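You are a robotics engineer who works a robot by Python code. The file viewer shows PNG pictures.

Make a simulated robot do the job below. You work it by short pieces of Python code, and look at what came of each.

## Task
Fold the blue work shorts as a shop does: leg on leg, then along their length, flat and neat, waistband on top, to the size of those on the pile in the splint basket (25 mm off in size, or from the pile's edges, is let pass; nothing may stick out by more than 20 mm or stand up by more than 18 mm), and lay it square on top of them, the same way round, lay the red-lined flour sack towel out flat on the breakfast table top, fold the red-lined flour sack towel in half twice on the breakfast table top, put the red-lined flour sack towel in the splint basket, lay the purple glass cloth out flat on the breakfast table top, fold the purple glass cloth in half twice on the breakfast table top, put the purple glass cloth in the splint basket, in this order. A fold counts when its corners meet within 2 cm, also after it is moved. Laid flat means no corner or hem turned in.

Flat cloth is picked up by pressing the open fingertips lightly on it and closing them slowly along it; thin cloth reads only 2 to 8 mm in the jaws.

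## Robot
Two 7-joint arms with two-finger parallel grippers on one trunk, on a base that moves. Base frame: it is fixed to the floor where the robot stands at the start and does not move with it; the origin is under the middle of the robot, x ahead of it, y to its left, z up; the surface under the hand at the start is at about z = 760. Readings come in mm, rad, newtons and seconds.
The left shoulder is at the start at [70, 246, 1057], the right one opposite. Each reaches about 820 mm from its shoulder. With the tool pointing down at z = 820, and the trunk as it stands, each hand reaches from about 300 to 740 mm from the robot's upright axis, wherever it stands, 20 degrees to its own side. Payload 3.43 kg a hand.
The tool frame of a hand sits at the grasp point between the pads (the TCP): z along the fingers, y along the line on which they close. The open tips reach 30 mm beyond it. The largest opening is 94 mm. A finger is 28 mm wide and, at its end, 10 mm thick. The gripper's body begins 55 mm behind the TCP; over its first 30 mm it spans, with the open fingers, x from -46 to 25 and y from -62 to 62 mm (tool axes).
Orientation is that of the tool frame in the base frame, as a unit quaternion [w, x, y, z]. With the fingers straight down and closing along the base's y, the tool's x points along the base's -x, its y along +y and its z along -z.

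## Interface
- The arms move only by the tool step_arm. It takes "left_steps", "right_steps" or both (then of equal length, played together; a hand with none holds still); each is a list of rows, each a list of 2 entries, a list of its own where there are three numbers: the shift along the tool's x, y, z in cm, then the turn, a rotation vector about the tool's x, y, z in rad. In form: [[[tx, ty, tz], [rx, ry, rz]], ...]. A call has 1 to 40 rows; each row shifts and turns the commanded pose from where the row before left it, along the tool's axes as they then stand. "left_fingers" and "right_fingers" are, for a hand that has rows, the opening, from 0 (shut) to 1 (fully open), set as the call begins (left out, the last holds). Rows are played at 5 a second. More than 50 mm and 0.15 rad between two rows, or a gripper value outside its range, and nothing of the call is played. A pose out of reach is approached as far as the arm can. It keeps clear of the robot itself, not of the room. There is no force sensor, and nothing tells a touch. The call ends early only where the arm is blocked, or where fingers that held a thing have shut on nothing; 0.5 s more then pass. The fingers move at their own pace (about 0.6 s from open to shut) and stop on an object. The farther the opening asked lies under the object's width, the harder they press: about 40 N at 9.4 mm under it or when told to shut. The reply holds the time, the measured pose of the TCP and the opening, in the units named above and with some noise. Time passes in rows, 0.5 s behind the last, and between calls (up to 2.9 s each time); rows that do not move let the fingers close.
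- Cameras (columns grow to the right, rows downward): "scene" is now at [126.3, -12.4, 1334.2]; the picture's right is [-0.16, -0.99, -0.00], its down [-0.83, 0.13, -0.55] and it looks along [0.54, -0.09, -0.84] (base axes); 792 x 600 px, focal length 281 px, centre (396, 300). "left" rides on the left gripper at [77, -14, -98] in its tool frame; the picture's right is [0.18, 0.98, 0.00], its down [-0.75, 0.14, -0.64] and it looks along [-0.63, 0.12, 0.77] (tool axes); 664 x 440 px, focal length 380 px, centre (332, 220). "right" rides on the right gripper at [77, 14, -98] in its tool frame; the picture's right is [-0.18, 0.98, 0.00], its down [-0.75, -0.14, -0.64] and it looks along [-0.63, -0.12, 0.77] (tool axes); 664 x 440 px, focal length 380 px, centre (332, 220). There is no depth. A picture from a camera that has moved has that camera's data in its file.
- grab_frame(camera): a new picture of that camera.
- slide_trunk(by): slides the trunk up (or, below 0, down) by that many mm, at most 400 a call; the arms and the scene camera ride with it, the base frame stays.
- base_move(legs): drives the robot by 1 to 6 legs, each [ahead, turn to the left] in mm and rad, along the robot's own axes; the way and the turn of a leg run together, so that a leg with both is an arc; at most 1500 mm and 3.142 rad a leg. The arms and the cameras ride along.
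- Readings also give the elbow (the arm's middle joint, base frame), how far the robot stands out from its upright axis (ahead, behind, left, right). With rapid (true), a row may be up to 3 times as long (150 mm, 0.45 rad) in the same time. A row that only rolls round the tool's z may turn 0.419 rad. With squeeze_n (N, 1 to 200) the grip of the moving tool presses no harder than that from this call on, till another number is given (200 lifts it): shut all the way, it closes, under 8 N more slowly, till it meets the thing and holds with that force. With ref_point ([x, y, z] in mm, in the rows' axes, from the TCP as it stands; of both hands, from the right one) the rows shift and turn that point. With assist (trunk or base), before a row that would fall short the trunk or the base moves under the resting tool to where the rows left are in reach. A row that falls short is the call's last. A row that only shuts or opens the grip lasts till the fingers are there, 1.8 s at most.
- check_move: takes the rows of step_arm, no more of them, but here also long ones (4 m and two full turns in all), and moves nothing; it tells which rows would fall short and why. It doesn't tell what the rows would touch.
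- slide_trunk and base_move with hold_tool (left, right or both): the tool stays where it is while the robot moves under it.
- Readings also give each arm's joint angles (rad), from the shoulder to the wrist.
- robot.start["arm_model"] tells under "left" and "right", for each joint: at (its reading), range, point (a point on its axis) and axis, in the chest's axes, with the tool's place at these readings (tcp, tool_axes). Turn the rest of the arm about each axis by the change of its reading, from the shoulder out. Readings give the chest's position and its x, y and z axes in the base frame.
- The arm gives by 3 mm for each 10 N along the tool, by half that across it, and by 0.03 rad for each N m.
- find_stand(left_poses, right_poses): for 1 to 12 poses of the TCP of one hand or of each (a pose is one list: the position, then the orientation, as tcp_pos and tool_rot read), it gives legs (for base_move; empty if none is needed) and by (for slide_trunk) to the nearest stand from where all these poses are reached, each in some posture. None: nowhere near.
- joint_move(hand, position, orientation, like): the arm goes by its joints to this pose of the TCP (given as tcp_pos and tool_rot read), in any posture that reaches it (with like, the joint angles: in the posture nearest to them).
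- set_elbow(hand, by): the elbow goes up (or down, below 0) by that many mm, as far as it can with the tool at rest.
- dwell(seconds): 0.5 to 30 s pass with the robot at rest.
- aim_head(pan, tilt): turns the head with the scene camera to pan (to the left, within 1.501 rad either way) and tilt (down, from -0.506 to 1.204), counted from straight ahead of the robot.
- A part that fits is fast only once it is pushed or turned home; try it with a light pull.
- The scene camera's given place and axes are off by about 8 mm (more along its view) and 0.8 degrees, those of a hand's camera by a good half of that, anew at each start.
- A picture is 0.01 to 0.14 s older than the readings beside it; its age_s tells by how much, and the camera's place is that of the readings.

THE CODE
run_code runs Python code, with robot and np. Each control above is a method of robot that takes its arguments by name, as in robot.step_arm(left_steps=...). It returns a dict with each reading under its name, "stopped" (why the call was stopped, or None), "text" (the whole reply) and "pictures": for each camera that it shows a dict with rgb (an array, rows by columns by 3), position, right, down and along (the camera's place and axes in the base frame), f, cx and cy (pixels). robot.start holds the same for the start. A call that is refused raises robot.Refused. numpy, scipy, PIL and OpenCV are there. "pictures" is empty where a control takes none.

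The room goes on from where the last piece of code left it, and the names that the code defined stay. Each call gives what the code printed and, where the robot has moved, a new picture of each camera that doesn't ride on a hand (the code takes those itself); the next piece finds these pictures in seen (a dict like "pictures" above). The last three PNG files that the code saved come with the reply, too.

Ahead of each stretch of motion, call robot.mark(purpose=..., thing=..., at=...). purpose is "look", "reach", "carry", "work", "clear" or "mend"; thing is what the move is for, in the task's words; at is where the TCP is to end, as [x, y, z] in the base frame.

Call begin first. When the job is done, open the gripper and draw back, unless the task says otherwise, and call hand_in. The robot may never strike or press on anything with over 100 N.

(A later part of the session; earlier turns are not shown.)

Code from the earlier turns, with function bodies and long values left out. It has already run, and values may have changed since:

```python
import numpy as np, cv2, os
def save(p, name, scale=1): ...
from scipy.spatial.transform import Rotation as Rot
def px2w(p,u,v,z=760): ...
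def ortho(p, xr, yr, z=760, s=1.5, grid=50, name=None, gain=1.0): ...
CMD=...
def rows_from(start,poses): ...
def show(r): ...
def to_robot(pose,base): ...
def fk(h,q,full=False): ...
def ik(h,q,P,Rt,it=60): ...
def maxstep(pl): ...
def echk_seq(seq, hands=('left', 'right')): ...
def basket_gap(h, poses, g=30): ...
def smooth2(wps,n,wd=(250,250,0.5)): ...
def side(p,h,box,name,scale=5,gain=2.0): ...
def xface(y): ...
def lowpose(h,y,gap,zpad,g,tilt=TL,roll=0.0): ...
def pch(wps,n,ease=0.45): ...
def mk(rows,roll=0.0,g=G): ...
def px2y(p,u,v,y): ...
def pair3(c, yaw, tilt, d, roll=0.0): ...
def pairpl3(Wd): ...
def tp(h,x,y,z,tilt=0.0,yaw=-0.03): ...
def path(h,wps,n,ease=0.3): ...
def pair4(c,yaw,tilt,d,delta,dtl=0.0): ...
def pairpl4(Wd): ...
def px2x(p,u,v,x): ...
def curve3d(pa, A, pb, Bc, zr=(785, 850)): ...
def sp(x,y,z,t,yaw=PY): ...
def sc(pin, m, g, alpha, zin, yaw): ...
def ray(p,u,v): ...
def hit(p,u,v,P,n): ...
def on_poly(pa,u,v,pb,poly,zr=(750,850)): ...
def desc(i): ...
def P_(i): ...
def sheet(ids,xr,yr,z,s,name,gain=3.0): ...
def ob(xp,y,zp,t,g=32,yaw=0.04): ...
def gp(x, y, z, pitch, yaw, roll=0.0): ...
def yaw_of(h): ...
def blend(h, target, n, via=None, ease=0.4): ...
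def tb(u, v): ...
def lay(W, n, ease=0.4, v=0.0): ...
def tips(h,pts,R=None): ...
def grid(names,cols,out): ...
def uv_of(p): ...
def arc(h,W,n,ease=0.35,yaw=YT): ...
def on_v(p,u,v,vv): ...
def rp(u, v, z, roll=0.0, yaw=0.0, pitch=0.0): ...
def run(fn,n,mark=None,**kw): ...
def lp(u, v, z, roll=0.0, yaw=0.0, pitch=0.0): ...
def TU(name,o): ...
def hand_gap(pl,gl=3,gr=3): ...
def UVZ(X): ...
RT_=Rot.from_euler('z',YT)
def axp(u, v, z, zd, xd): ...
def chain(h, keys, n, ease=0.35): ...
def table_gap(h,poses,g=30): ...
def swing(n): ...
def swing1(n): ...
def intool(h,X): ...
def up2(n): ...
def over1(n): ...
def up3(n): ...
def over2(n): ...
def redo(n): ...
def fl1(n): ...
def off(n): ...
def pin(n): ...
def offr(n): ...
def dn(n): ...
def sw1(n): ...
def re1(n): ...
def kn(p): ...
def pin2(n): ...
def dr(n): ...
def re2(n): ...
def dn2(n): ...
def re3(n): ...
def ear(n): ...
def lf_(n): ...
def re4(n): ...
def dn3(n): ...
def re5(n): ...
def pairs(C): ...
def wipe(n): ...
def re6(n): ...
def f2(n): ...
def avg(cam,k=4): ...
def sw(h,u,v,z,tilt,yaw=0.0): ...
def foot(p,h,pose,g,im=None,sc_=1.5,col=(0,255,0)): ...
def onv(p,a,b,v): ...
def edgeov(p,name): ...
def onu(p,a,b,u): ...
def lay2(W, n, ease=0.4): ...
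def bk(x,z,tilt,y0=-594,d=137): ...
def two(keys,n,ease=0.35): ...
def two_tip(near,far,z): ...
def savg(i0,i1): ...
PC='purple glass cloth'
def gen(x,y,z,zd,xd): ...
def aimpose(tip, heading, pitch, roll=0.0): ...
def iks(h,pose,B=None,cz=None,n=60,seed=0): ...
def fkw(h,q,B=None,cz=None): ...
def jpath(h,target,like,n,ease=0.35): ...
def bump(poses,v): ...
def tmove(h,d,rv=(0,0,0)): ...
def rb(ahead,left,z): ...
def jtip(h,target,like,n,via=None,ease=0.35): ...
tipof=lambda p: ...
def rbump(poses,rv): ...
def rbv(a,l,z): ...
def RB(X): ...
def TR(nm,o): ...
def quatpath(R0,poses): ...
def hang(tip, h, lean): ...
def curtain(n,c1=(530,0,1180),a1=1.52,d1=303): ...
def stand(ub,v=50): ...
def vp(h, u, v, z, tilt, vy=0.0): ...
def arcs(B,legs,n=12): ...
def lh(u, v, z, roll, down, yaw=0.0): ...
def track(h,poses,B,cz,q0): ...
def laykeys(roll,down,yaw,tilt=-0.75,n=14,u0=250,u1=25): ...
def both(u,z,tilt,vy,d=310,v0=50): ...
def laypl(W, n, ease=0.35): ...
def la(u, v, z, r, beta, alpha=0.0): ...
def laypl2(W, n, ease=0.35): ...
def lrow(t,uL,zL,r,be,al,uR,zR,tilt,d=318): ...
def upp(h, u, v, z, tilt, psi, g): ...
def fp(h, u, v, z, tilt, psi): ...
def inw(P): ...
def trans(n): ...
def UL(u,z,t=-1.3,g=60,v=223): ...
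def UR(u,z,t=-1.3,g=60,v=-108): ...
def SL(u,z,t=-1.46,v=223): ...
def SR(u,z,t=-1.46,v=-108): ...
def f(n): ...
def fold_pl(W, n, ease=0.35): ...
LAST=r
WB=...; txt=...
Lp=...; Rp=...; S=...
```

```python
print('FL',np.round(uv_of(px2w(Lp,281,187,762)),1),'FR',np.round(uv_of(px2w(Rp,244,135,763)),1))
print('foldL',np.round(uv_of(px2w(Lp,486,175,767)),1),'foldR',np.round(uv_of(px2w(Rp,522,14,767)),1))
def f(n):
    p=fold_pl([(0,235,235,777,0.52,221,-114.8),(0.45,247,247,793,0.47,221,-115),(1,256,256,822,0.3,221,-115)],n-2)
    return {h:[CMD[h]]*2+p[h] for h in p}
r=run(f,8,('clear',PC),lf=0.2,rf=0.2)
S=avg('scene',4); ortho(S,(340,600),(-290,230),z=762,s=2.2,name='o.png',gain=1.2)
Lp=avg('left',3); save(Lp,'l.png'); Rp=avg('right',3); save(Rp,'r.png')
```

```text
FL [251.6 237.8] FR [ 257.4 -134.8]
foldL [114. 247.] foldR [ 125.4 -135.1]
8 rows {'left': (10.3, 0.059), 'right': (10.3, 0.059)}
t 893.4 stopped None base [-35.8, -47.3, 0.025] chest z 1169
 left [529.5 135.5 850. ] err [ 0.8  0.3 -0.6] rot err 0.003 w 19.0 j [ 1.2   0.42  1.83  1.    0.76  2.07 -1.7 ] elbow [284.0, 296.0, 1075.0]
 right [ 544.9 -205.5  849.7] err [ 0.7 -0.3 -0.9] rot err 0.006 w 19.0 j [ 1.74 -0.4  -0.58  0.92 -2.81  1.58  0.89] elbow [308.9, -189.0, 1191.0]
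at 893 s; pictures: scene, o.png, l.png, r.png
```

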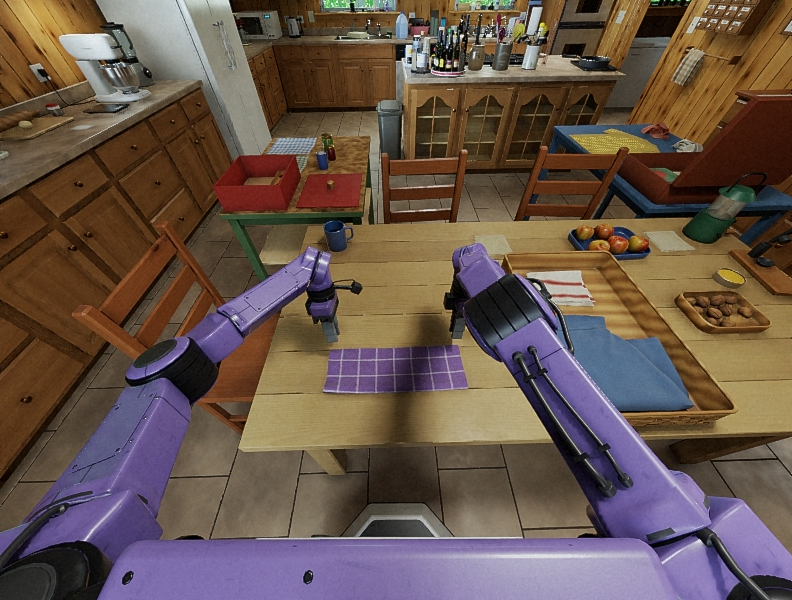

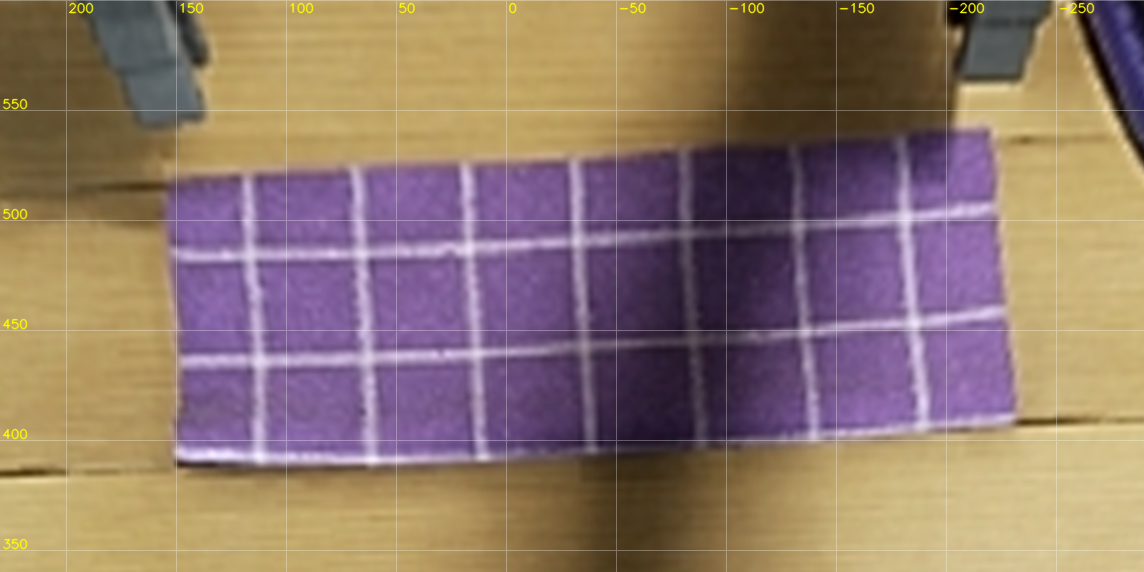

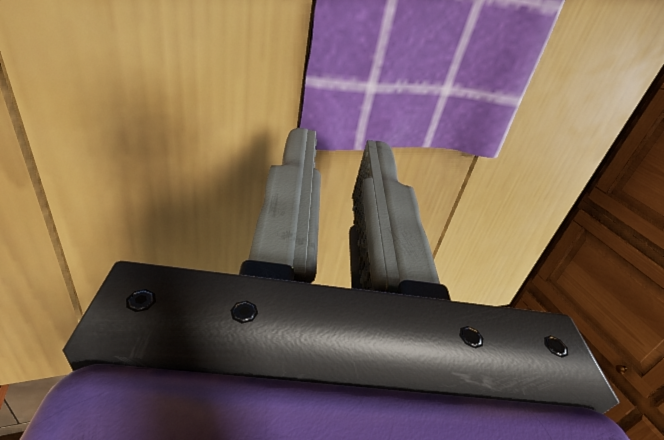

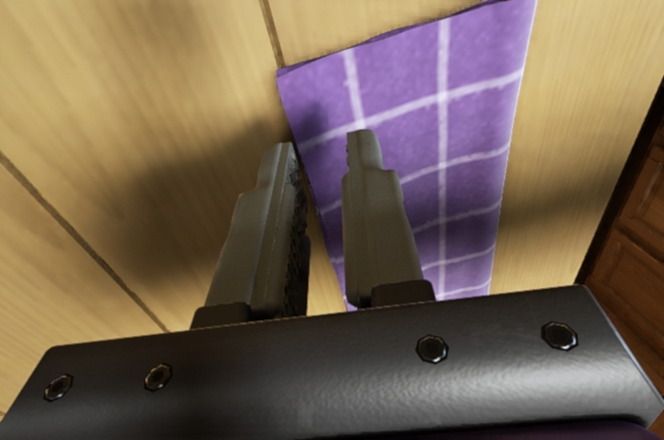

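```python
C4=np.array([uv_of(p) for p in [(518,155),(542,-219),(408,-232),(388,150)]]); print(np.round(C4,1),np.round(C4.mean(0),1))
c0=C4.mean(0); ax=(C4[0]+C4[3]-C4[1]-C4[2])/2; a0=np.arctan2(-ax[0],ax[1]); print('len',np.linalg.norm(ax),'a0',a0)
def rotpl(c,a,z,r=115,zr=None):
    e=np.array([-np.sin(a),np.cos(a)]); pL=c+e*r; pR=c-e*r
    return inw(sw('left',*pL,z,0,a)),sw('right',*pR,z if zr is None else zr,0,a)
c1=np.array([166.,58])
def rotpath(n,z=760.3,zr=None,ease=0.35):
    s=np.linspace(0,1,n+1)[1:]; s=(1-ease)*s+ease*(0.5-0.5*np.cos(np.pi*s))
    P=[rotpl(c0+(c1-c0)*t**2,a0+(-np.pi/2-a0)*t,z,zr=zr) for t in s]; return {'left':[p[0] for p in P],'right':[p[1] for p in P]}
st=rotpl(c0,a0,775); pl=rotpath(12)
print(robot.check_move(left_steps=rows_from(CMD['left'],[st[0]]+pl['left']),right_steps=rows_from(CMD['right'],[st[1]]+pl['right']))['text'])
print(hand_gap(pl,80,80))
B=LAST['robot x, y, heading']
for h,s_ in zip(('left','right'),st):
    t=track(h,[s_]+pl[h],B,1168,LAST[h+'_joint angles'])
    for x in t[::4]: print(h,np.round(x[0],2),round(x[1],1))
```

```text
[[ 255.1  243.6]
 [ 262.1 -131.1]
 [ 127.6 -137.9]
 [ 125.   244.6]] [192.4  54.8]
len 378.63967039918043 a0 0.012635475400757991
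right hand would fall short: row 1, 2, 3, 4, 5, 6, 7, 8, 9, 10, 11, 12, 13 (row 1: the arm would meet the robot's body; short by 91.0 mm and 0.279 rad; another posture of the arm reaches the last pose; with assist the robot looks for a place from which the rows are in reach)
[82. 82. 82. 82. 82. 82. 82. 82. 82. 82. 82. 82.]
left [ 0.97  0.56  1.84  1.6   0.49  1.83 -1.13] 0.0
left [ 1.07  0.42  1.77  1.3   0.61  1.72 -1.67] 0.0
left [ 1.17  0.17  1.68  0.94  0.73  1.64 -2.34] 0.0
left [ 1.2  -0.01  1.62  0.75  0.8   1.6  -2.81] 0.0
right [ 2.08 -0.38 -0.01  1.57 -2.84  0.6   1.37] 8.8
right [ 2.14 -0.38  0.11  1.76 -2.84  0.41  1.97] 7.4
right [ 2.23 -0.38  0.27  1.9  -2.84  0.29  2.82] 26.5
right [ 2.35 -0.38  0.35  1.9  -2.49  0.33  2.98] 84.3
at 893 s; pictures: scene
```

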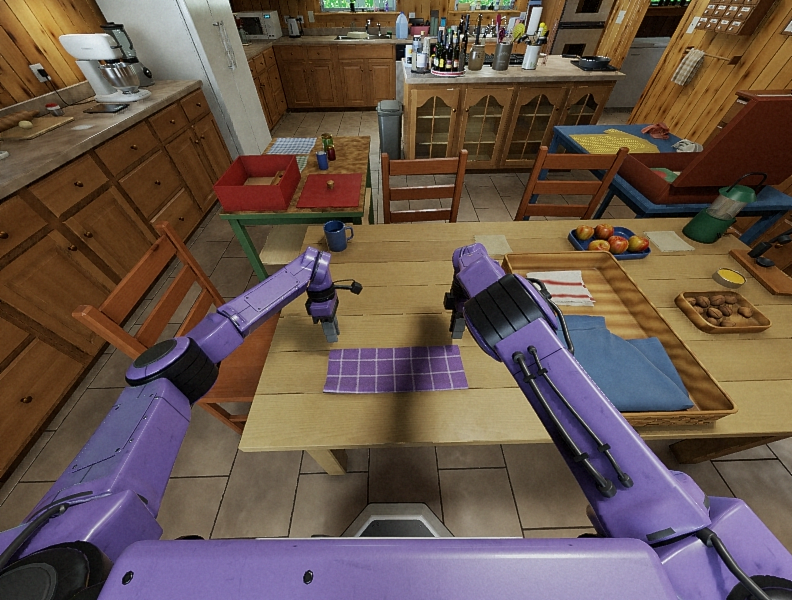

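```python
def rotpl(c,a,z,r=122,zr=None):
    e=np.array([-np.sin(a),np.cos(a)]); pL=c+e*r; pR=c-e*r
    return inw(sw('left',*pL,z,0,a)),inw(sw('right',*pR,z if zr is None else zr,0,a))
q0=np.array(LAST['right_joint angles'])
for name,P,like in (('inward',inw(sw('right',200,-85,835,0.1,0)),[0.97,0.56,1.84,1.6,0.49,1.83,-1.13]),('outward',sw('right',200,-85,835,0.1,0),[1.0,0.6,1.85,1.6,-1.0,-1.9,-0.3])):
    q1=track('right',[P],B,1168,like)[0]; print(name,np.round(q1[0],2),q1[1:])
    for t in np.linspace(0,1,9):
        q=q0+(q1[0]-q0)*t; p,R=fkw('right',q); tp_=tipof((p,R)); el=Rot.from_euler('z',B[2]).apply(fk('right',q,True)[2][3])+[B[0],B[1],1168]
        print('  ',np.round([*uv_of(tp_),tp_[2]]),np.round(R.apply([0,0,1]),2),table_gap('right',[(p,R)],19),basket_gap('right',[(p,R)],19)[0],hand_gap({'left':[CMD['left']],'right':[(p,R)]},19,19),np.round(el))
```

```text
inward [ 1.13  0.6   1.84  1.55  0.62  2.   -1.35] (np.float64(0.0004931041476735588), np.float64(7.184209598852489e-07))
   [ 259. -113.  822.] [-0.3   0.07 -0.95] 55.7 133.8 [204.] [ 311. -186. 1190.]
   [217.  28. 799.] [-0.33  0.72 -0.61] 22.6 178.2 [145.] [ 320. -213. 1166.]
   [245. 108. 853.] [ 0.01  1.   -0.06] 1.7 284.8 [85.] [ 326. -240. 1143.]
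   [313.  92. 909.] [0.53 0.78 0.33] 8.7 274.6 [37.] [ 327. -267. 1123.]
   [367.   8. 914.] [0.91 0.23 0.34] 28.4 242.6 [87.] [ 324. -296. 1105.]
   [367. -85. 868.] [ 0.95 -0.3  -0.01] 42.2 211.4 [120.] [ 318. -326. 1090.]
   [ 319. -132.  812.] [ 0.67 -0.55 -0.5 ] 32.4 188.6 [120.] [ 309. -358. 1078.]
   [ 253. -122.  792.] [ 0.25 -0.4  -0.88] 22.0 200.3 [106.] [ 295. -391. 1069.]
   [200. -85. 836.] [-0.1 -0.  -1. ] 74.2 215.2 [117.] [ 277. -426. 1065.]
outward [ 1.16  0.61  1.79  1.55 -1.18 -1.96 -0.04] (np.float64(0.0014850729104336415), np.float64(2.0004472155713434e-06))
   [ 259. -113.  822.] [-0.3   0.07 -0.95] 55.7 133.8 [204.] [ 311. -186. 1190.]
   [249. -66. 731.] [-0.17  0.31 -0.93] -35.7 120.3 [197.] [ 321. -214. 1168.]
   [246. -14. 677.] [ 0.03  0.47 -0.88] -91.1 157.7 [195.] [ 326. -241. 1146.]
   [248.  20. 652.] [ 0.22  0.47 -0.85] -118.0 194.0 [191.] [ 327. -269. 1127.]
   [244.  33. 650.] [ 0.32  0.36 -0.87] -120.6 220.5 [180.] [ 325. -298. 1110.]
   [231.  28. 667.] [ 0.29  0.22 -0.93] -101.0 235.1 [160.] [ 320. -328. 1096.]
   [215.  10. 706.] [ 0.15  0.11 -0.98] -58.0 230.9 [138.] [ 311. -360. 1085.]
   [203. -26. 765.] [ 0.    0.04 -1.  ] 4.6 205.6 [132.] [ 297. -393. 1077.]
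   [200. -85. 836.] [-0.1 -0.  -1. ] 74.2 180.2 [168.] [ 280. -428. 1073.]
at 893 s; pictures: none, as the robot has not moved
```

```python
def nullcurve(h,P,q0,Bq,cz,steps=60,sgn=1):
    p,R=to_robot(P,Bq); q=np.array(q0,float); out=[]; prev=None
    for k in range(steps):
        pp,RR,pts,axs=fk(h,q,True); J=np.vstack([np.cross(axs,pp-pts).T/300,axs.T]); nv=np.linalg.svd(J)[2][-1]
        if prev is None: nv*=np.sign(nv[2])*sgn
        else: nv*=np.sign(nv@prev)
        prev=nv; q,ep,er=ik(h,q+0.1*nv,p-[0,0,cz],R.as_matrix(),it=30); el=fk(h,q,True)[2][3]+[0,0,cz]; out.append((q.copy(),el,ep))
    return out
for q,el,ep in nullcurve('right',CMD['right'],LAST['right_joint angles'],B,1168)[::4]: print(np.round(q,2),np.round(el),round(ep,1))
```

```text
[ 1.77 -0.38 -0.52  0.96 -2.84  1.54  0.9 ] [ 344. -152. 1198.] 2.6
[ 1.77 -0.38 -0.52  0.96 -2.84  1.54  0.9 ] [ 344. -152. 1198.] 2.6
[ 1.77 -0.38 -0.52  0.96 -2.84  1.54  0.9 ] [ 344. -152. 1198.] 2.6
[ 1.77 -0.38 -0.52  0.96 -2.84  1.54  0.9 ] [ 344. -152. 1198.] 2.6
[ 1.77 -0.38 -0.52  0.96 -2.84  1.54  0.9 ] [ 344. -152. 1198.] 2.6
[ 1.77 -0.38 -0.52  0.96 -2.84  1.54  0.9 ] [ 344. -152. 1198.] 2.6
[ 1.77 -0.38 -0.52  0.96 -2.84  1.54  0.9 ] [ 344. -152. 1198.] 2.6
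[ 1.77 -0.38 -0.52  0.96 -2.84  1.54  0.9 ] [ 344. -152. 1198.] 2.6
[ 1.77 -0.38 -0.52  0.96 -2.84  1.54  0.9 ] [ 344. -152. 1198.] 2.6
[ 1.77 -0.38 -0.52  0.96 -2.84  1.54  0.9 ] [ 344. -152. 1198.] 2.6
[ 1.77 -0.38 -0.52  0.96 -2.84  1.54  0.9 ] [ 344. -152. 1198.] 2.6
[ 1.77 -0.38 -0.52  0.96 -2.84  1.54  0.9 ] [ 344. -152. 1198.] 2.6
[ 1.77 -0.38 -0.52  0.96 -2.84  1.54  0.9 ] [ 344. -152. 1198.] 2.6
[ 1.77 -0.38 -0.52  0.96 -2.84  1.54  0.9 ] [ 344. -152. 1198.] 2.6
[ 1.77 -0.38 -0.52  0.96 -2.84  1.54  0.9 ] [ 344. -152. 1198.] 2.6
at 893 s; pictures: none, as the robot has not moved
```

```python
for tgt in ((170,-110,850,-0.9,0.0),(160,-120,860,-0.8,-0.2),(185,-100,845,-1.0,-0.2)):
    T_=sw('right',*tgt); pl=chain('right',[(0.5,sw('right',215,-122,850,-0.35,tgt[4]/2)),(1,T_)],14)
    t=track('right',pl,B,1168,LAST['right_joint angles']); print(tgt,robot.check_move(right_steps=rows_from(CMD['right'],pl))['text'][:150])
    for x in t[1::3]: print('   ',np.round(x[0],2),round(x[1],1))
    print('  null')
    for q,el,ep in nullcurve('right',T_,t[-1][0],B,1168,steps=31)[::6]: print('   ',np.round(q,2),np.round(el),round(ep,1))
```

```text
(170, -110, 850, -0.9, 0.0) right hand would fall short: row 2, 3, 4, 5, 6, 7, 8, 9, 10, 11, 12, 13, 14 (row 2: the arm would meet the robot's body; short by 8.0 mm and 0.07 rad;
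    [ 1.99 -0.38 -0.31  1.26 -2.83  1.18  1.  ] 0.0
    [ 2.26 -0.38 -0.12  1.7  -2.59  0.6   1.03] 0.0
    [ 2.37 -0.09  0.15  2.04 -2.33 -0.17  0.97] 0.0
    [ 2.26  0.2   0.3   2.23 -2.48 -0.84  1.23] 0.0
    [ 2.13  0.23  0.34  2.31 -2.53 -1.28  1.47] 0.0
  null
    [ 2.1   0.3   0.36  2.31 -2.53 -1.3   1.41] [ 325. -321. 1287.] 0.0
    [ 1.9   0.66  0.58  2.31 -2.56 -1.4   1.05] [ 304. -411. 1221.] 0.0
    [ 1.58  0.91  0.9   2.31 -2.6  -1.46  0.76] [ 267. -460. 1152.] 0.0
    [ 1.2   1.02  1.29  2.31 -2.65 -1.48  0.54] [ 231. -478. 1097.] 0.0
    [ 0.8   1.04  1.69  2.31 -2.7  -1.49  0.36] [ 196. -481. 1051.] 0.0
    [ 0.41  0.97  2.09  2.31 -2.76 -1.48  0.15] [ 158. -470. 1004.] 0.0
(160, -120, 860, -0.8, -0.2) right hand would fall short: row 2, 3, 4, 5, 6, 7, 8, 9, 10, 11, 12, 13, 14 (row 2: the arm would meet the robot's body; short by 8.0 mm and 0.07 rad;
    [ 1.98 -0.38 -0.31  1.25 -2.83  1.18  1.03] 0.0
    [ 2.26 -0.38 -0.11  1.69 -2.63  0.59  1.14] 0.0
    [ 2.4  -0.24  0.11  2.02 -2.35 -0.08  1.17] 0.0
    [ 2.38 -0.09  0.25  2.22 -2.32 -0.64  1.4 ] 0.0
    [ 2.32 -0.11  0.31  2.32 -2.28 -1.01  1.66] 0.0
  null
    [ 2.3  -0.04  0.32  2.32 -2.26 -1.05  1.61] [ 304. -225. 1340.] 0.0
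    [ 2.14  0.35  0.47  2.32 -2.21 -1.31  1.31] [ 317. -333. 1294.] 0.0
    [ 1.88  0.69  0.72  2.32 -2.23 -1.53  1.06] [ 302. -415. 1218.] 0.0
    [ 1.52  0.89  1.07  2.32 -2.28 -1.68  0.86] [ 271. -455. 1144.] 0.0
    [ 1.12  0.97  1.46  2.32 -2.35 -1.77  0.68] [ 238. -468. 1084.] 0.0
    [ 0.72  0.95  1.85  2.32 -2.43 -1.82  0.5 ] [ 203. -465. 1029.] 0.0
(185, -100, 845, -1.0, -0.2) right hand would fall short: row 2, 3, 4, 5, 6, 7, 8, 9, 10, 11, 12, 13, 14 (row 2: the arm would meet the robot's body; short by 9.0 mm and 0.07 rad;
    [ 2.   -0.38 -0.31  1.27 -2.83  1.18  1.02] 0.0
    [ 2.27 -0.38 -0.11  1.7  -2.62  0.59  1.13] 0.0
    [ 2.38 -0.21  0.13  2.03 -2.33 -0.16  1.17] 0.0
    [ 2.27 -0.09  0.29  2.19 -2.31 -0.89  1.52] 0.0
    [ 2.13 -0.2   0.32  2.19 -2.18 -1.35  1.82] 0.0
  null
    [ 2.11 -0.13  0.35  2.19 -2.18 -1.39  1.78] [ 330. -199. 1291.] 0.0
    [ 1.92  0.27  0.53  2.19 -2.25 -1.62  1.51] [ 344. -309. 1242.] 0.0
    [ 1.66  0.59  0.79  2.19 -2.37 -1.77  1.23] [ 323. -389. 1169.] 0.0
    [ 1.32  0.78  1.13  2.19 -2.52 -1.82  0.97] [ 285. -430. 1099.] 0.0
    [ 0.94  0.84  1.5   2.19 -2.67 -1.82  0.73] [ 242. -443. 1040.] 0.0
    [ 0.57  0.81  1.87  2.19 -2.82 -1.77  0.49] [ 196. -437.  988.] 0.0
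at 893 s; pictures: scene
```

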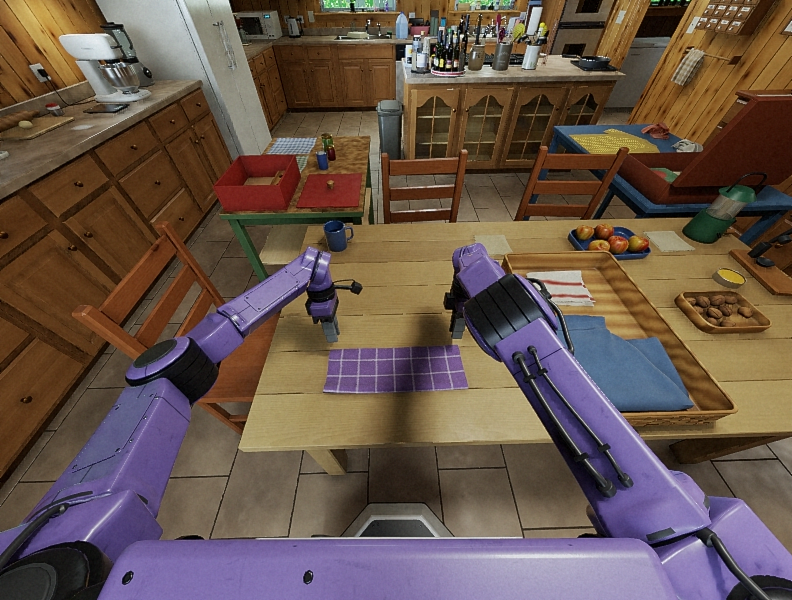

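```python
import itertools
res=[]
for via,tgt in itertools.product([(235,-165,835,0.05,0.0),(235,-165,835,0.0,0.2),(225,-190,840,-0.1,0.1),(240,-150,815,0.1,0.25)],[(185,-150,845,-0.8,0.0),(190,-170,850,-0.75,0.1)]):
    T_=sw('right',*tgt); pl=chain('right',[(0.35,sw('right',*via)),(1,T_)],14)
    t=track('right',pl,B,1168,LAST['right_joint angles'])
    print(via,tgt,robot.check_move(right_steps=rows_from(CMD['right'],pl))['text'][:130],np.round(t[-1][0],2))
```

```text
(235, -165, 835, 0.05, 0.0) (185, -150, 845, -0.8, 0.0) right hand would fall short: row 5 (row 5: the arm would meet the robot's body; short by 9.0 mm and 0.052 rad; another posture of  [ 2.15  0.52  0.32  2.27 -2.61 -1.06  1.11]
(235, -165, 835, 0.05, 0.0) (190, -170, 850, -0.75, 0.1) right hand would fall short: row 2, 4, 5, 6, 7, 8, 9, 10, 11, 12, 13, 14 (row 2: the arm would meet the robot's body; short by 12. [ 2.21  0.69  0.28  2.25 -2.69 -0.84  0.83]
(235, -165, 835, 0.0, 0.2) (185, -150, 845, -0.8, 0.0) every row is in reach [ 2.11  0.6   0.37  2.27 -2.59 -1.08  1.02]
(235, -165, 835, 0.0, 0.2) (190, -170, 850, -0.75, 0.1) right hand would fall short: row 2, 3, 4, 5, 6, 7, 8, 9, 10, 11, 12, 13, 14 (row 2: the arm would meet the robot's body; short by  [ 2.19  0.75  0.32  2.25 -2.66 -0.86  0.75]
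(225, -190, 840, -0.1, 0.1) (185, -150, 845, -0.8, 0.0) right hand would fall short: row 1, 2, 3, 4, 5, 6, 7, 8, 9, 10, 11, 12, 13, 14 (row 1: the arm would meet the robot's body; short  [ 2.08  0.67  0.42  2.27 -2.58 -1.1   0.95]
(225, -190, 840, -0.1, 0.1) (190, -170, 850, -0.75, 0.1) right hand would fall short: row 1, 2, 3, 4, 5, 6, 7, 8, 9, 10, 11, 12, 13, 14 (row 1: the arm would meet the robot's body; short  [ 2.17  0.8   0.35  2.25 -2.64 -0.87  0.69]
(240, -150, 815, 0.1, 0.25) (185, -150, 845, -0.8, 0.0) right hand would fall short: row 2, 3, 4, 5, 6, 7, 8, 9, 10, 11, 12, 13, 14 (row 2: the arm would meet the robot's body; short by  [ 2.14  0.53  0.33  2.27 -2.6  -1.06  1.1 ]
(240, -150, 815, 0.1, 0.25) (190, -170, 850, -0.75, 0.1) right hand would fall short: row 2, 3, 4, 5, 6, 7, 8, 9, 10, 11, 12, 13, 14 (row 2: the arm would meet the robot's body; short by  [ 2.21  0.7   0.29  2.25 -2.68 -0.85  0.81]
at 893 s; pictures: scene
```

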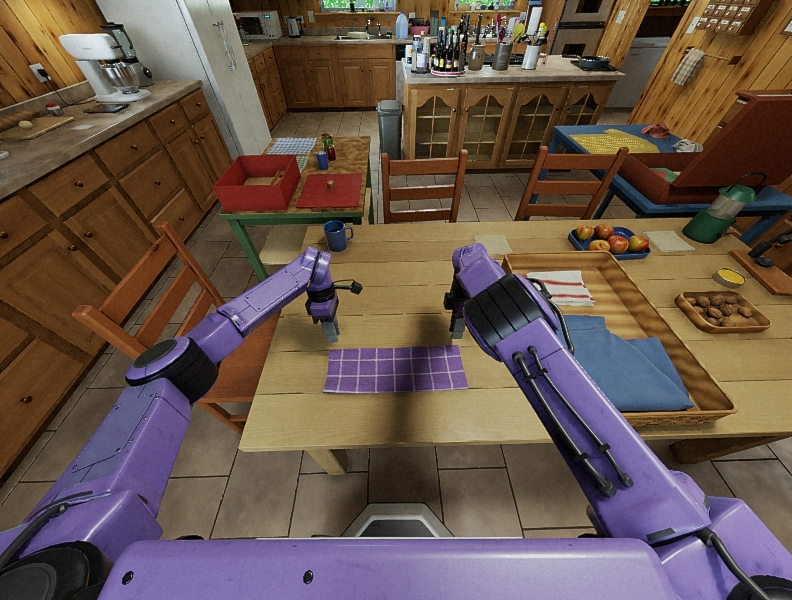

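```python
q0=np.array(LAST['right_joint angles'])
def qpath(h,Q,n,ease=0.3):
    W=pch([(t,*q) for t,q in Q],n,ease); a=fkw(h,Q[0][1]); d0=CMD[h][0]-a[0]; r0=(CMD[h][1]*a[1].inv()).as_rotvec(); out=[]
    for q in W:
        P,R=fkw(h,q); out.append((P+d0,Rot.from_rotvec(r0)*R))
    return out
def desc(P): t=tipof(P); return np.round([*uv_of(t),t[2]]).tolist(),np.round(RT_.inv().apply(P[1].apply([0,0,1])),2).tolist()
cands=[[(0,q0),(0.35,[1.95,-0.2,-0.3,1.25,-2.55,1.0,0.9]),(0.7,[2.15,0.1,0.15,1.8,-2.3,0.0,0.9]),(1,[2.0,0.35,0.55,2.05,-2.05,-0.9,0.9])],
       [(0,q0),(0.35,[1.95,-0.25,-0.25,1.2,-2.5,0.9,0.9]),(0.7,[2.1,0.0,0.3,1.7,-2.1,-0.1,0.8]),(1,[1.9,0.35,0.75,1.9,-1.8,-1.0,0.7])]]
for Q in cands:
    pl=qpath('right',Q,14); print(robot.check_move(right_steps=rows_from(CMD['right'],pl))['text'][:160],table_gap('right',pl,19),basket_gap('right',pl,19))
    for p in pl[1::2]: print('   ',desc(p))
```

```text
every row is in reach 30.0 (np.float64(68.0), np.float64(790.0))
    ([272.0, -126.0, 827.0], [-0.19, 0.16, -0.97])
    ([285.0, -143.0, 823.0], [-0.05, 0.23, -0.97])
    ([285.0, -155.0, 813.0], [0.12, 0.26, -0.96])
    ([258.0, -148.0, 804.0], [0.27, 0.21, -0.94])
    ([228.0, -118.0, 801.0], [0.38, 0.14, -0.91])
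    ([199.0, -96.0, 800.0], [0.45, 0.05, -0.89])
    ([176.0, -87.0, 801.0], [0.48, -0.04, -0.88])
every row is in reach 39.9 (np.float64(117.2), np.float64(799.9))
    ([283.0, -115.0, 830.0], [-0.15, 0.15, -0.98])
    ([308.0, -112.0, 830.0], [0.03, 0.23, -0.97])
    ([319.0, -99.0, 822.0], [0.22, 0.28, -0.93])
    ([289.0, -63.0, 810.0], [0.36, 0.27, -0.9])
    ([257.0, -30.0, 816.0], [0.45, 0.19, -0.87])
    ([226.0, -25.0, 817.0], [0.47, 0.08, -0.88])
    ([204.0, -43.0, 816.0], [0.44, -0.04, -0.9])
at 893 s; pictures: scene
```

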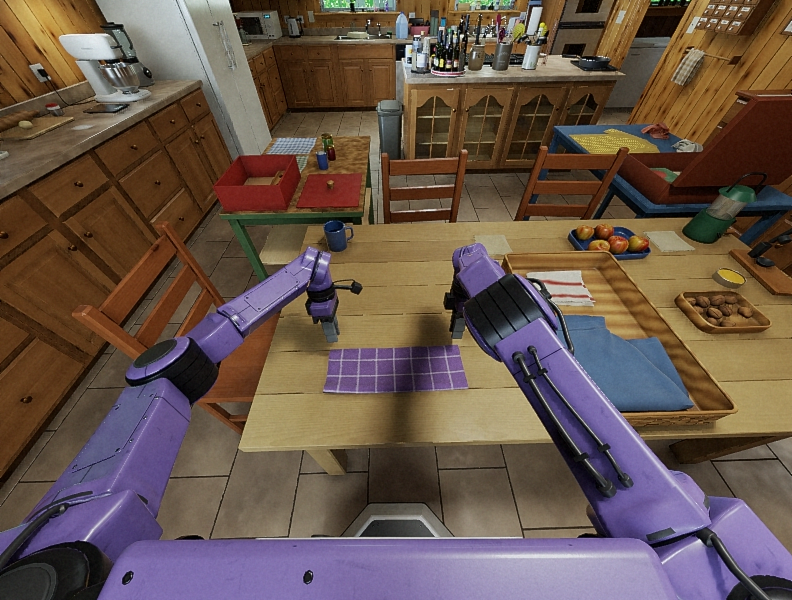

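```python
c0=np.array([189.,54.5]); a0=0.012
Q=[(0,q0),(0.35,[1.95,-0.22,-0.28,1.22,-2.52,0.95,0.9]),(0.7,[2.14,0.06,0.22,1.76,-2.2,-0.05,0.85]),(1,[1.96,0.38,0.64,1.99,-1.92,-0.97,0.78])]
def rotpl(c,a,z,r=118,zr=None):
    e=np.array([-np.sin(a),np.cos(a)]); pL=c+e*r; pR=c-e*r
    return inw(sw('left',*pL,z,0,a)),sw('right',*pR,z if zr is None else zr,0,a)
def f(n): return {'left':blend('left',rotpl(c0,a0,800)[0],n),'right':qpath('right',Q,n)}
pl=f(15); print(desc(pl['right'][-1]),table_gap('right',pl['right'],80),table_gap('left',pl['left'],80),hand_gap(pl,80,80).min())
if table_gap('right',pl['right'],80)>14: r=run(f,15,('reach',PC),lf=80/94,rf=80/94)
```

```text
([192.0, -79.0, 810.0], [0.47, -0.06, -0.88]) 26.7 40.0 102.0
15 rows {'left': (7.8, 0.025), 'right': (25.5, 0.093)}
t 897.8 stopped None base [-35.7, -47.3, 0.025] chest z 1168
 left [454.7  80.9 829.6] err [ 0.9  0.1 -0.4] rot err 0.005 w 79.6 j [ 0.99  0.59  1.88  1.65  0.48  1.9  -1.16] elbow [242.0, 341.0, 1034.0]
 right [ 455.  -169.   835.5] err [ 0.  -0.3 -0.8] rot err 0.003 w 80.2 j [ 2.09  0.19  0.48  2.   -1.96 -0.77  0.9 ] elbow [301.0, -328.0, 1287.0]
at 898 s; pictures: scene
```

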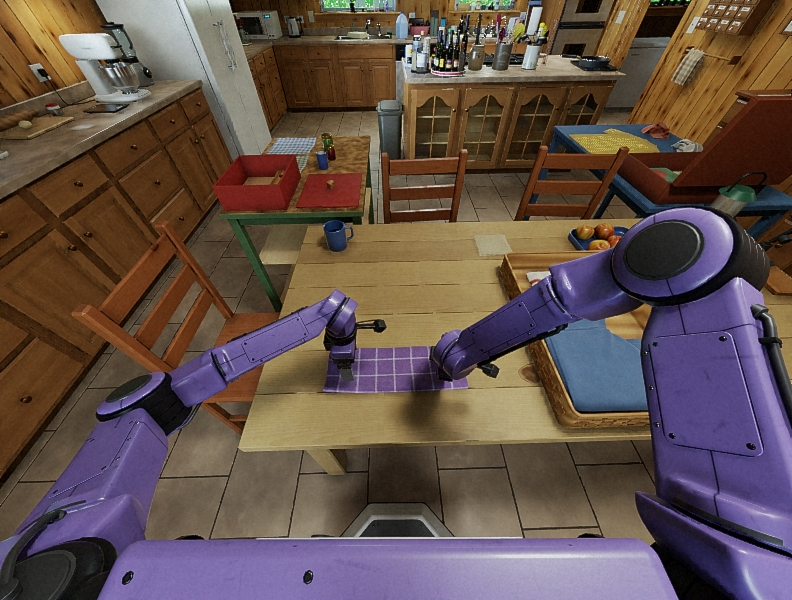

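```python
c1=np.array([166.,58])
st=rotpl(c0,a0,772); pl=rotpath(12); ap={'left':blend('left',st[0],6),'right':blend('right',st[1],6)}
print(robot.check_move(**{h+'_steps':rows_from(CMD[h],ap[h]+pl[h]) for h in pl})['text'])
print(hand_gap(pl,80,80))
for h in ('left','right'):
    t=track(h,ap[h]+pl[h],B,1168,LAST[h+'_joint angles'])
    for x in t[2::3]: print(h,np.round(x[0],2),round(x[1],1))
print('with low elbow')
t=track('right',ap['right']+pl['right'],B,1168,[1.2,0.8,1.5,2.0,-1.9,-1.6,0.2])
for x in t[2::3]: print(np.round(x[0],2),round(x[1],1))
```

```text
every row is in reach
[88. 88. 88. 88. 88. 88. 88. 88. 88. 88. 88. 88.]
left [ 0.96  0.58  1.87  1.63  0.47  1.88 -1.15] 0.0
left [ 0.94  0.57  1.87  1.61  0.46  1.85 -1.15] 0.0
left [ 1.01  0.47  1.81  1.4   0.55  1.76 -1.53] 0.0
left [ 1.11  0.3   1.74  1.12  0.65  1.69 -2.03] 0.0
left [ 1.17  0.1   1.69  0.86  0.73  1.63 -2.5 ] 0.0
left [ 1.19 -0.03  1.65  0.72  0.78  1.61 -2.83] 0.0
right [ 2.07  0.15  0.45  1.83 -1.39 -0.57  0.16] 0.0
right [ 1.87  0.26  0.62  1.58 -0.92 -0.87 -0.38] 0.0
right [ 1.94  0.17  0.52  1.72 -0.96 -0.7   0.03] 0.0
right [ 2.06 -0.04  0.43  1.87 -0.92 -0.49  0.56] 0.0
right [ 2.14 -0.28  0.45  1.91 -0.74 -0.36  1.01] 0.0
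right [ 2.14 -0.38  0.51  1.87 -0.69 -0.39  1.42] 0.0
with low elbow
[ 1.19  0.71  1.54  1.83 -1.71 -1.55  0.18] 0.0
[ 1.19  0.59  1.56  1.58 -1.41 -1.62 -0.09] 0.0
[ 1.17  0.64  1.51  1.72 -1.47 -1.59  0.34] 0.0
[ 1.17  0.63  1.45  1.87 -1.51 -1.6   0.98] 0.0
[ 1.17  0.51  1.41  1.91 -1.53 -1.64  1.61] 0.0
[ 1.17  0.38  1.4   1.87 -1.53 -1.66  2.04] 0.0
at 898 s; pictures: scene
```

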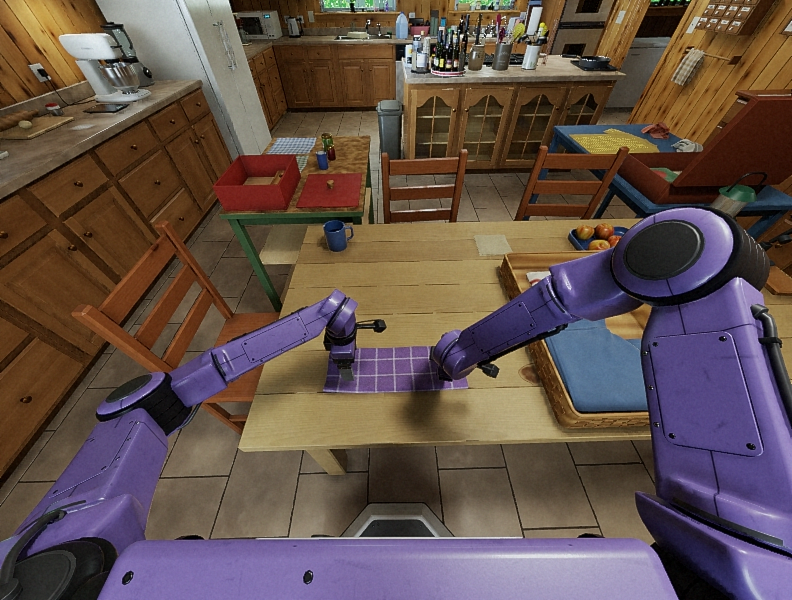

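```python
robot.mark(purpose='reach',thing=PC,at=[*map(float,np.round(rotpl(c0,a0,761)[1][0]))])
r=robot.set_elbow(hand='right',by=-140); LAST=r; show(r)
st=rotpl(c0,a0,772); en=rotpl(c0,a0,761.2)
r=run(lambda n:two([(0.75,st),(1,en)],n),9,('reach',PC))
Lp=avg('left',2); save(Lp,'l.png'); Rp=avg('right',2); save(Rp,'r.png')
```

```text
t 899.3 stopped None base [-35.7, -47.3, 0.025] chest z 1169
 left [454.8  81.  829.6] err [ 1.   0.2 -0.4] rot err 0.005 w 79.6 j [ 0.99  0.59  1.88  1.65  0.48  1.9  -1.16] elbow [242.0, 341.0, 1035.0]
 right [ 455.5 -168.7  835.5] err [ 0.5 -0.  -0.8] rot err 0.005 w 80.2 j [ 1.56  0.68  1.09  1.99 -1.96 -1.35  0.6 ] elbow [283.0, -450.0, 1152.0]
9 rows {'left': (5.2, 0.0), 'right': (6.8, 0.096)}
t 901.5 stopped None base [-35.7, -47.3, 0.025] chest z 1168
 left [454.   81.1 792.8] err [0.2 0.3 1.6] rot err 0.006 w 79.6 j [ 0.93  0.56  1.86  1.59  0.47  1.81 -1.14] elbow [236.0, 335.0, 1020.0]
 right [ 467.8 -154.4  792.1] err [0.4 0.4 0.9] rot err 0.003 w 80.2 j [ 1.48  0.52  1.16  1.55 -1.28 -1.31 -0.17] elbow [304.0, -406.0, 1132.0]
at 902 s; pictures: scene, l.png, r.png
```

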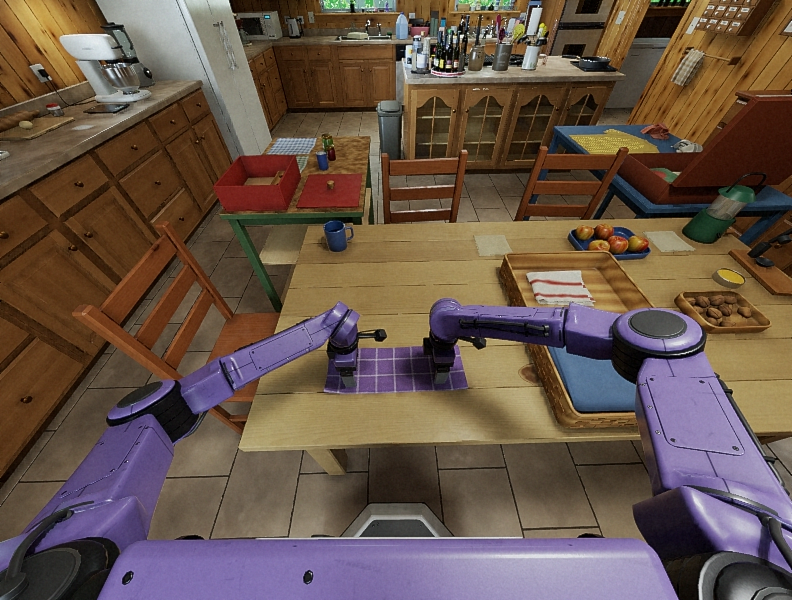

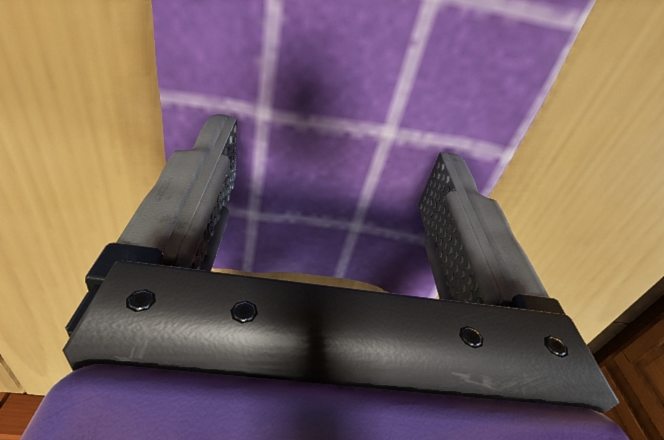

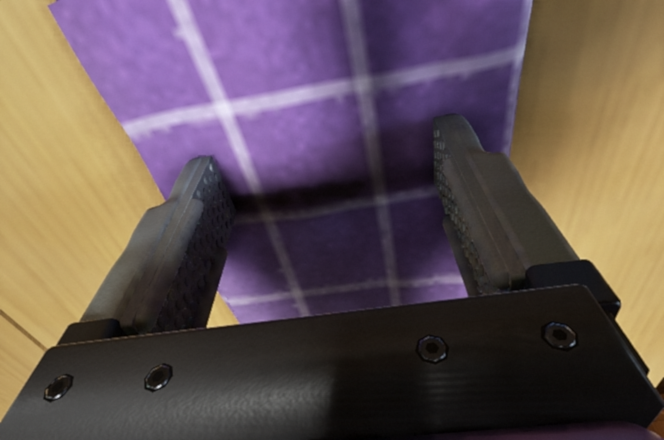

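```python
def G2(u,z,t,vc,pL,pR,d=96): return {'left':inw(fp('left',u,vc+d/2,z,t,pL)),'right':fp('right',u,vc-d/2,z,t,pR)}
for pL,pR in ((0.3,0.1),(0.35,0.1),(0.3,0.2),(0.4,0.0),(0.25,0.25)):
    g=G2(-6,760,-1.46,60,pL,pR); print(pL,pR,hand_gap({h:[g[h]] for h in g},50,50),hand_gap({h:[g[h]] for h in g},4,4))
B=LAST['robot x, y, heading']
def bb(d): return [B[0]+d*np.cos(B[2]),B[1]+d*np.sin(B[2]),B[2]]
for vc in (40,70):
  for back in (-140,-190):
    for pL,pR in ((0.35,0.1),(0.28,0.22)):
        c1=np.array([166.,vc]); pl=rotpath(4,z=761.2); Bs=bb(back)
        seq=[({h:pl[h][i] for h in pl},B,1168) for i in range(4)]
        up=rotpl(c1,-np.pi/2,830); seq+=[({'left':up[0],'right':up[1]},B,1168)]
        seq+=[({'left':inw(sw('left',60,vc+110,830,-0.5,-0.9)),'right':sw('right',-60,vc-70,830,-0.5,-0.6)},Bs,1168),(G2(-45,780,-1.2,vc,pL,pR,120),Bs,1168),(G2(-6,760,-1.46,vc,pL,pR),Bs,1168),(G2(8,794,-1.15,vc,pL,pR),Bs,1168),(G2(29,815,-0.75,vc,pL,pR),Bs,1168),(G2(48,822,-0.45,vc,pL,pR),Bs,1168)]
        print(vc,back,pL,pR,echk_seq(seq)[:330])
```

```text
0.3 0.1 [5.] [5.]
0.35 0.1 [6.] [6.]
0.3 0.2 [15.] [15.]
0.4 0.0 [6.] [6.]
0.25 0.25 [16.] [16.]
40 -140 0.35 0.1 every row is in reach
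40 -140 0.28 0.22 every row is in reach
40 -190 0.35 0.1 every row is in reach
40 -190 0.28 0.22 every row is in reach
70 -140 0.35 0.1 every row is in reach
70 -140 0.28 0.22 every row is in reach
70 -190 0.35 0.1 every row is in reach
70 -190 0.28 0.22 every row is in reach
at 902 s; pictures: scene
```

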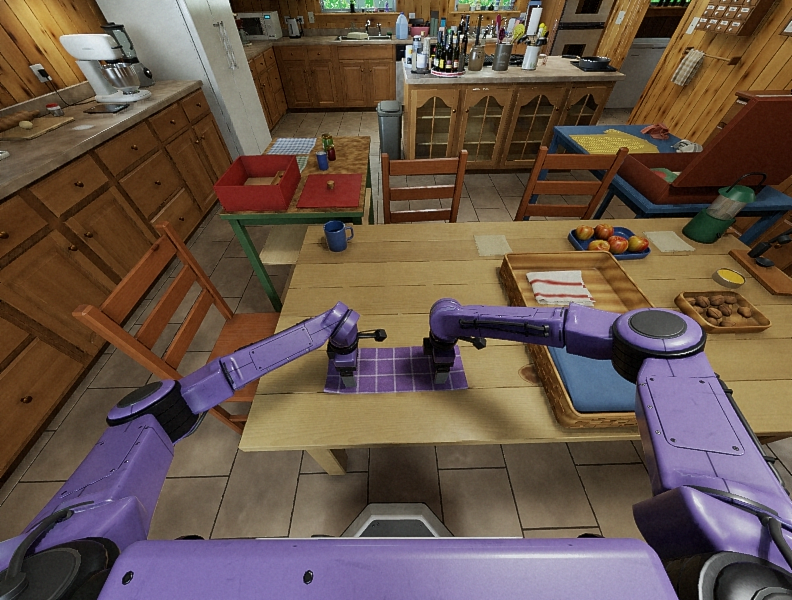

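```python
c1=np.array([165.5,55])
r=run(lambda n:rotpath(n,z=761.2,zr=761.3),22,('work',PC))
S=avg('scene',4); ortho(S,(220,680),(-260,160),z=762,s=2,name='o.png',gain=1.2)
Lp=avg('left',3); save(Lp,'l.png'); Rp=avg('right',3); save(Rp,'r.png')
```

```text
22 rows {'left': (9.3, 0.086), 'right': (11.1, 0.086)}
t 906.8 stopped None base [-35.7, -47.3, 0.025] chest z 1168
 left [555.8 -31.9 793. ] err [0.8 0.3 1.8] rot err 0.008 w 79.6 j [ 1.21 -0.03  1.63  0.71  0.8   1.6  -2.83] elbow [297.0, 167.0, 1067.0]
 right [318.8 -43.4 792.2] err [-0.4 -0.5  0.9] rot err 0.003 w 80.2 j [ 1.56  0.25  1.04  1.87 -1.41 -1.25  2.  ] elbow [326.0, -334.0, 1149.0]
at 907 s; pictures: scene, o.png, l.png, r.png
```

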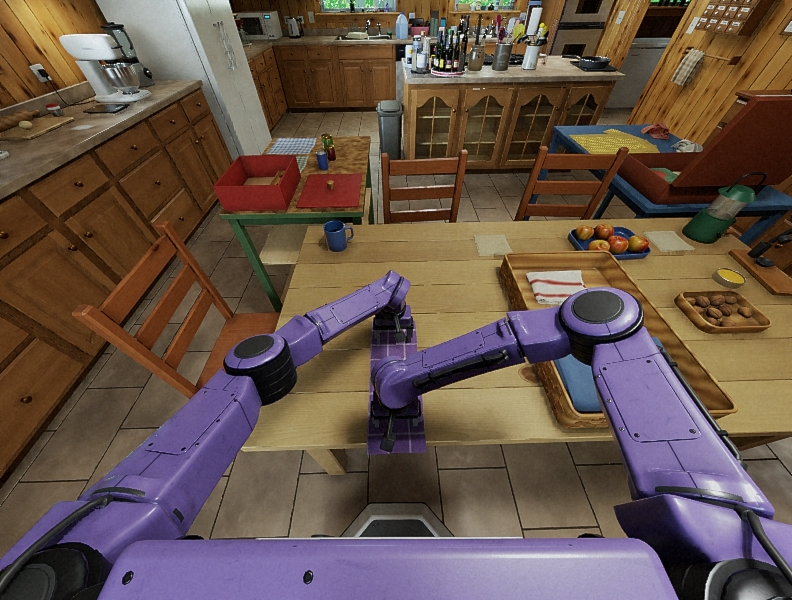

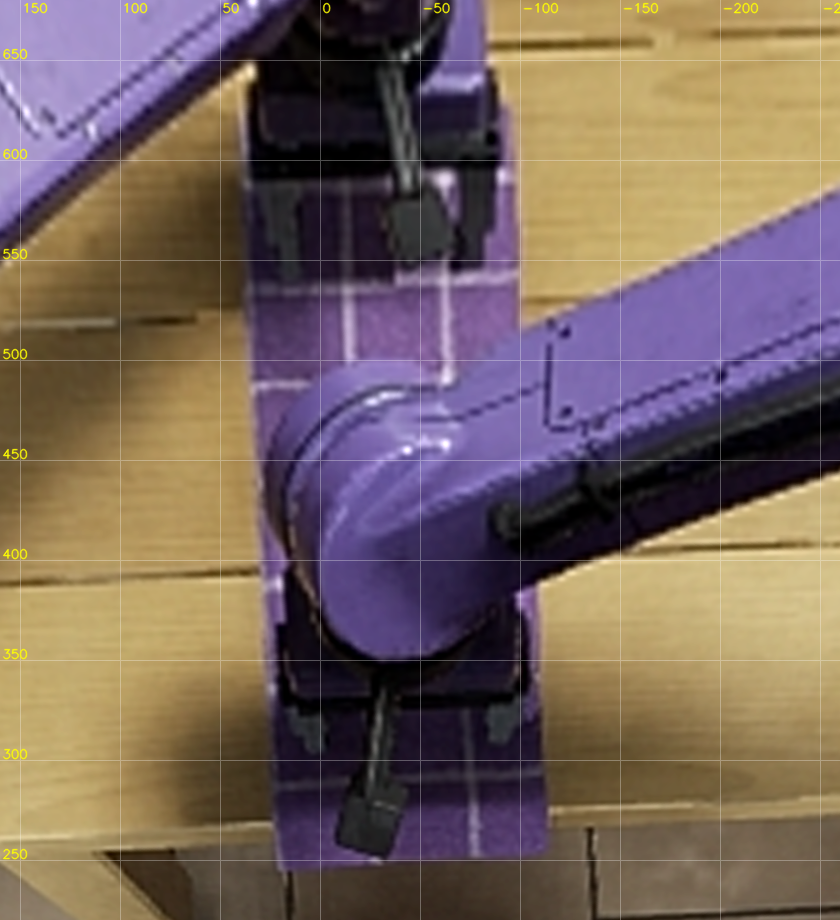

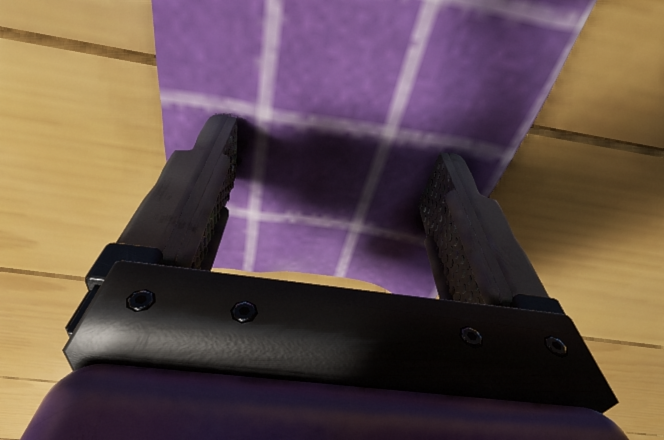

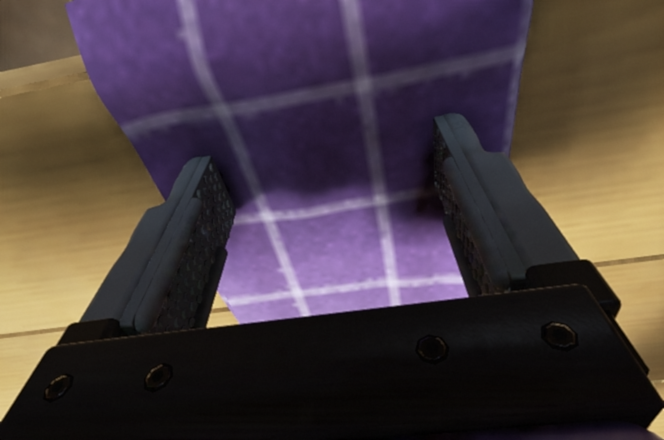

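```python
VC=55; PL,PR=0.36,0.28
tg=G2(92,838,-1.12,VC,PL,PR,135)
def f(n):
    return {'left':chain('left',[(0.16,inw(sw('left',280,58,790,0,-1.53))),(0.58,inw(sw('left',195,135,835,-0.35,-0.9))),(1,tg['left'])],n),
            'right':chain('right',[(0.16,sw('right',48,52,790,0,-1.53)),(0.58,sw('right',72,-15,835,-0.4,-0.55)),(1,tg['right'])],n)}
pl=f(22); print(maxstep(pl),hand_gap(pl,80,80),table_gap('left',pl['left'][3:],80),table_gap('right',pl['right'][3:],80))
for h in pl:
    t=track(h,pl[h],B,1168,LAST[h+'_joint angles'])
    for x in t[3::4]+[t[-1]]: print(h,np.round(x[0],2),round(x[1],1))
print(robot.check_move(**{h+'_steps':rows_from(CMD[h],pl[h]) for h in pl})['text'])
```

```text
{'left': (np.float64(21.2), np.float64(0.125)), 'right': (np.float64(13.2), np.float64(0.136))} [88. 87. 86. 85. 82. 75. 67. 61. 58. 57. 57. 55. 52. 53. 54. 56. 58. 60. 62. 64. 66. 68.] 28.0 28.0
left [ 1.24  0.03  1.63  0.84  0.79  1.66 -2.76] 0.0
left [ 1.18  0.36  1.74  1.34  0.74  1.62 -2.34] 0.0
left [ 0.99  0.7   1.88  1.84  0.64  1.52 -1.86] 0.0
left [ 0.63  0.93  1.98  2.23  0.18  1.19 -1.22] 0.0
left [ 0.24  0.94  2.    2.37 -0.6   1.09 -0.65] 0.0
left [ 0.09  0.88  2.    2.35 -0.95  1.11 -0.47] 0.0
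right [ 1.61  0.29  1.06  1.93 -1.36 -1.29  1.97] 0.0
right [ 1.71  0.28  1.04  2.02 -1.35 -1.44  1.72] 0.0
right [ 1.8   0.32  0.98  2.16 -1.49 -1.56  1.4 ] 0.0
right [ 1.8   0.29  0.81  2.34 -2.01 -1.67  1.5 ] 0.0
right [ 1.76  0.24  0.57  2.38 -2.5  -1.83  1.61] 0.0
right [ 1.74  0.21  0.47  2.35 -2.68 -1.9   1.64] 0.0
every row is in reach
at 907 s; pictures: scene
```

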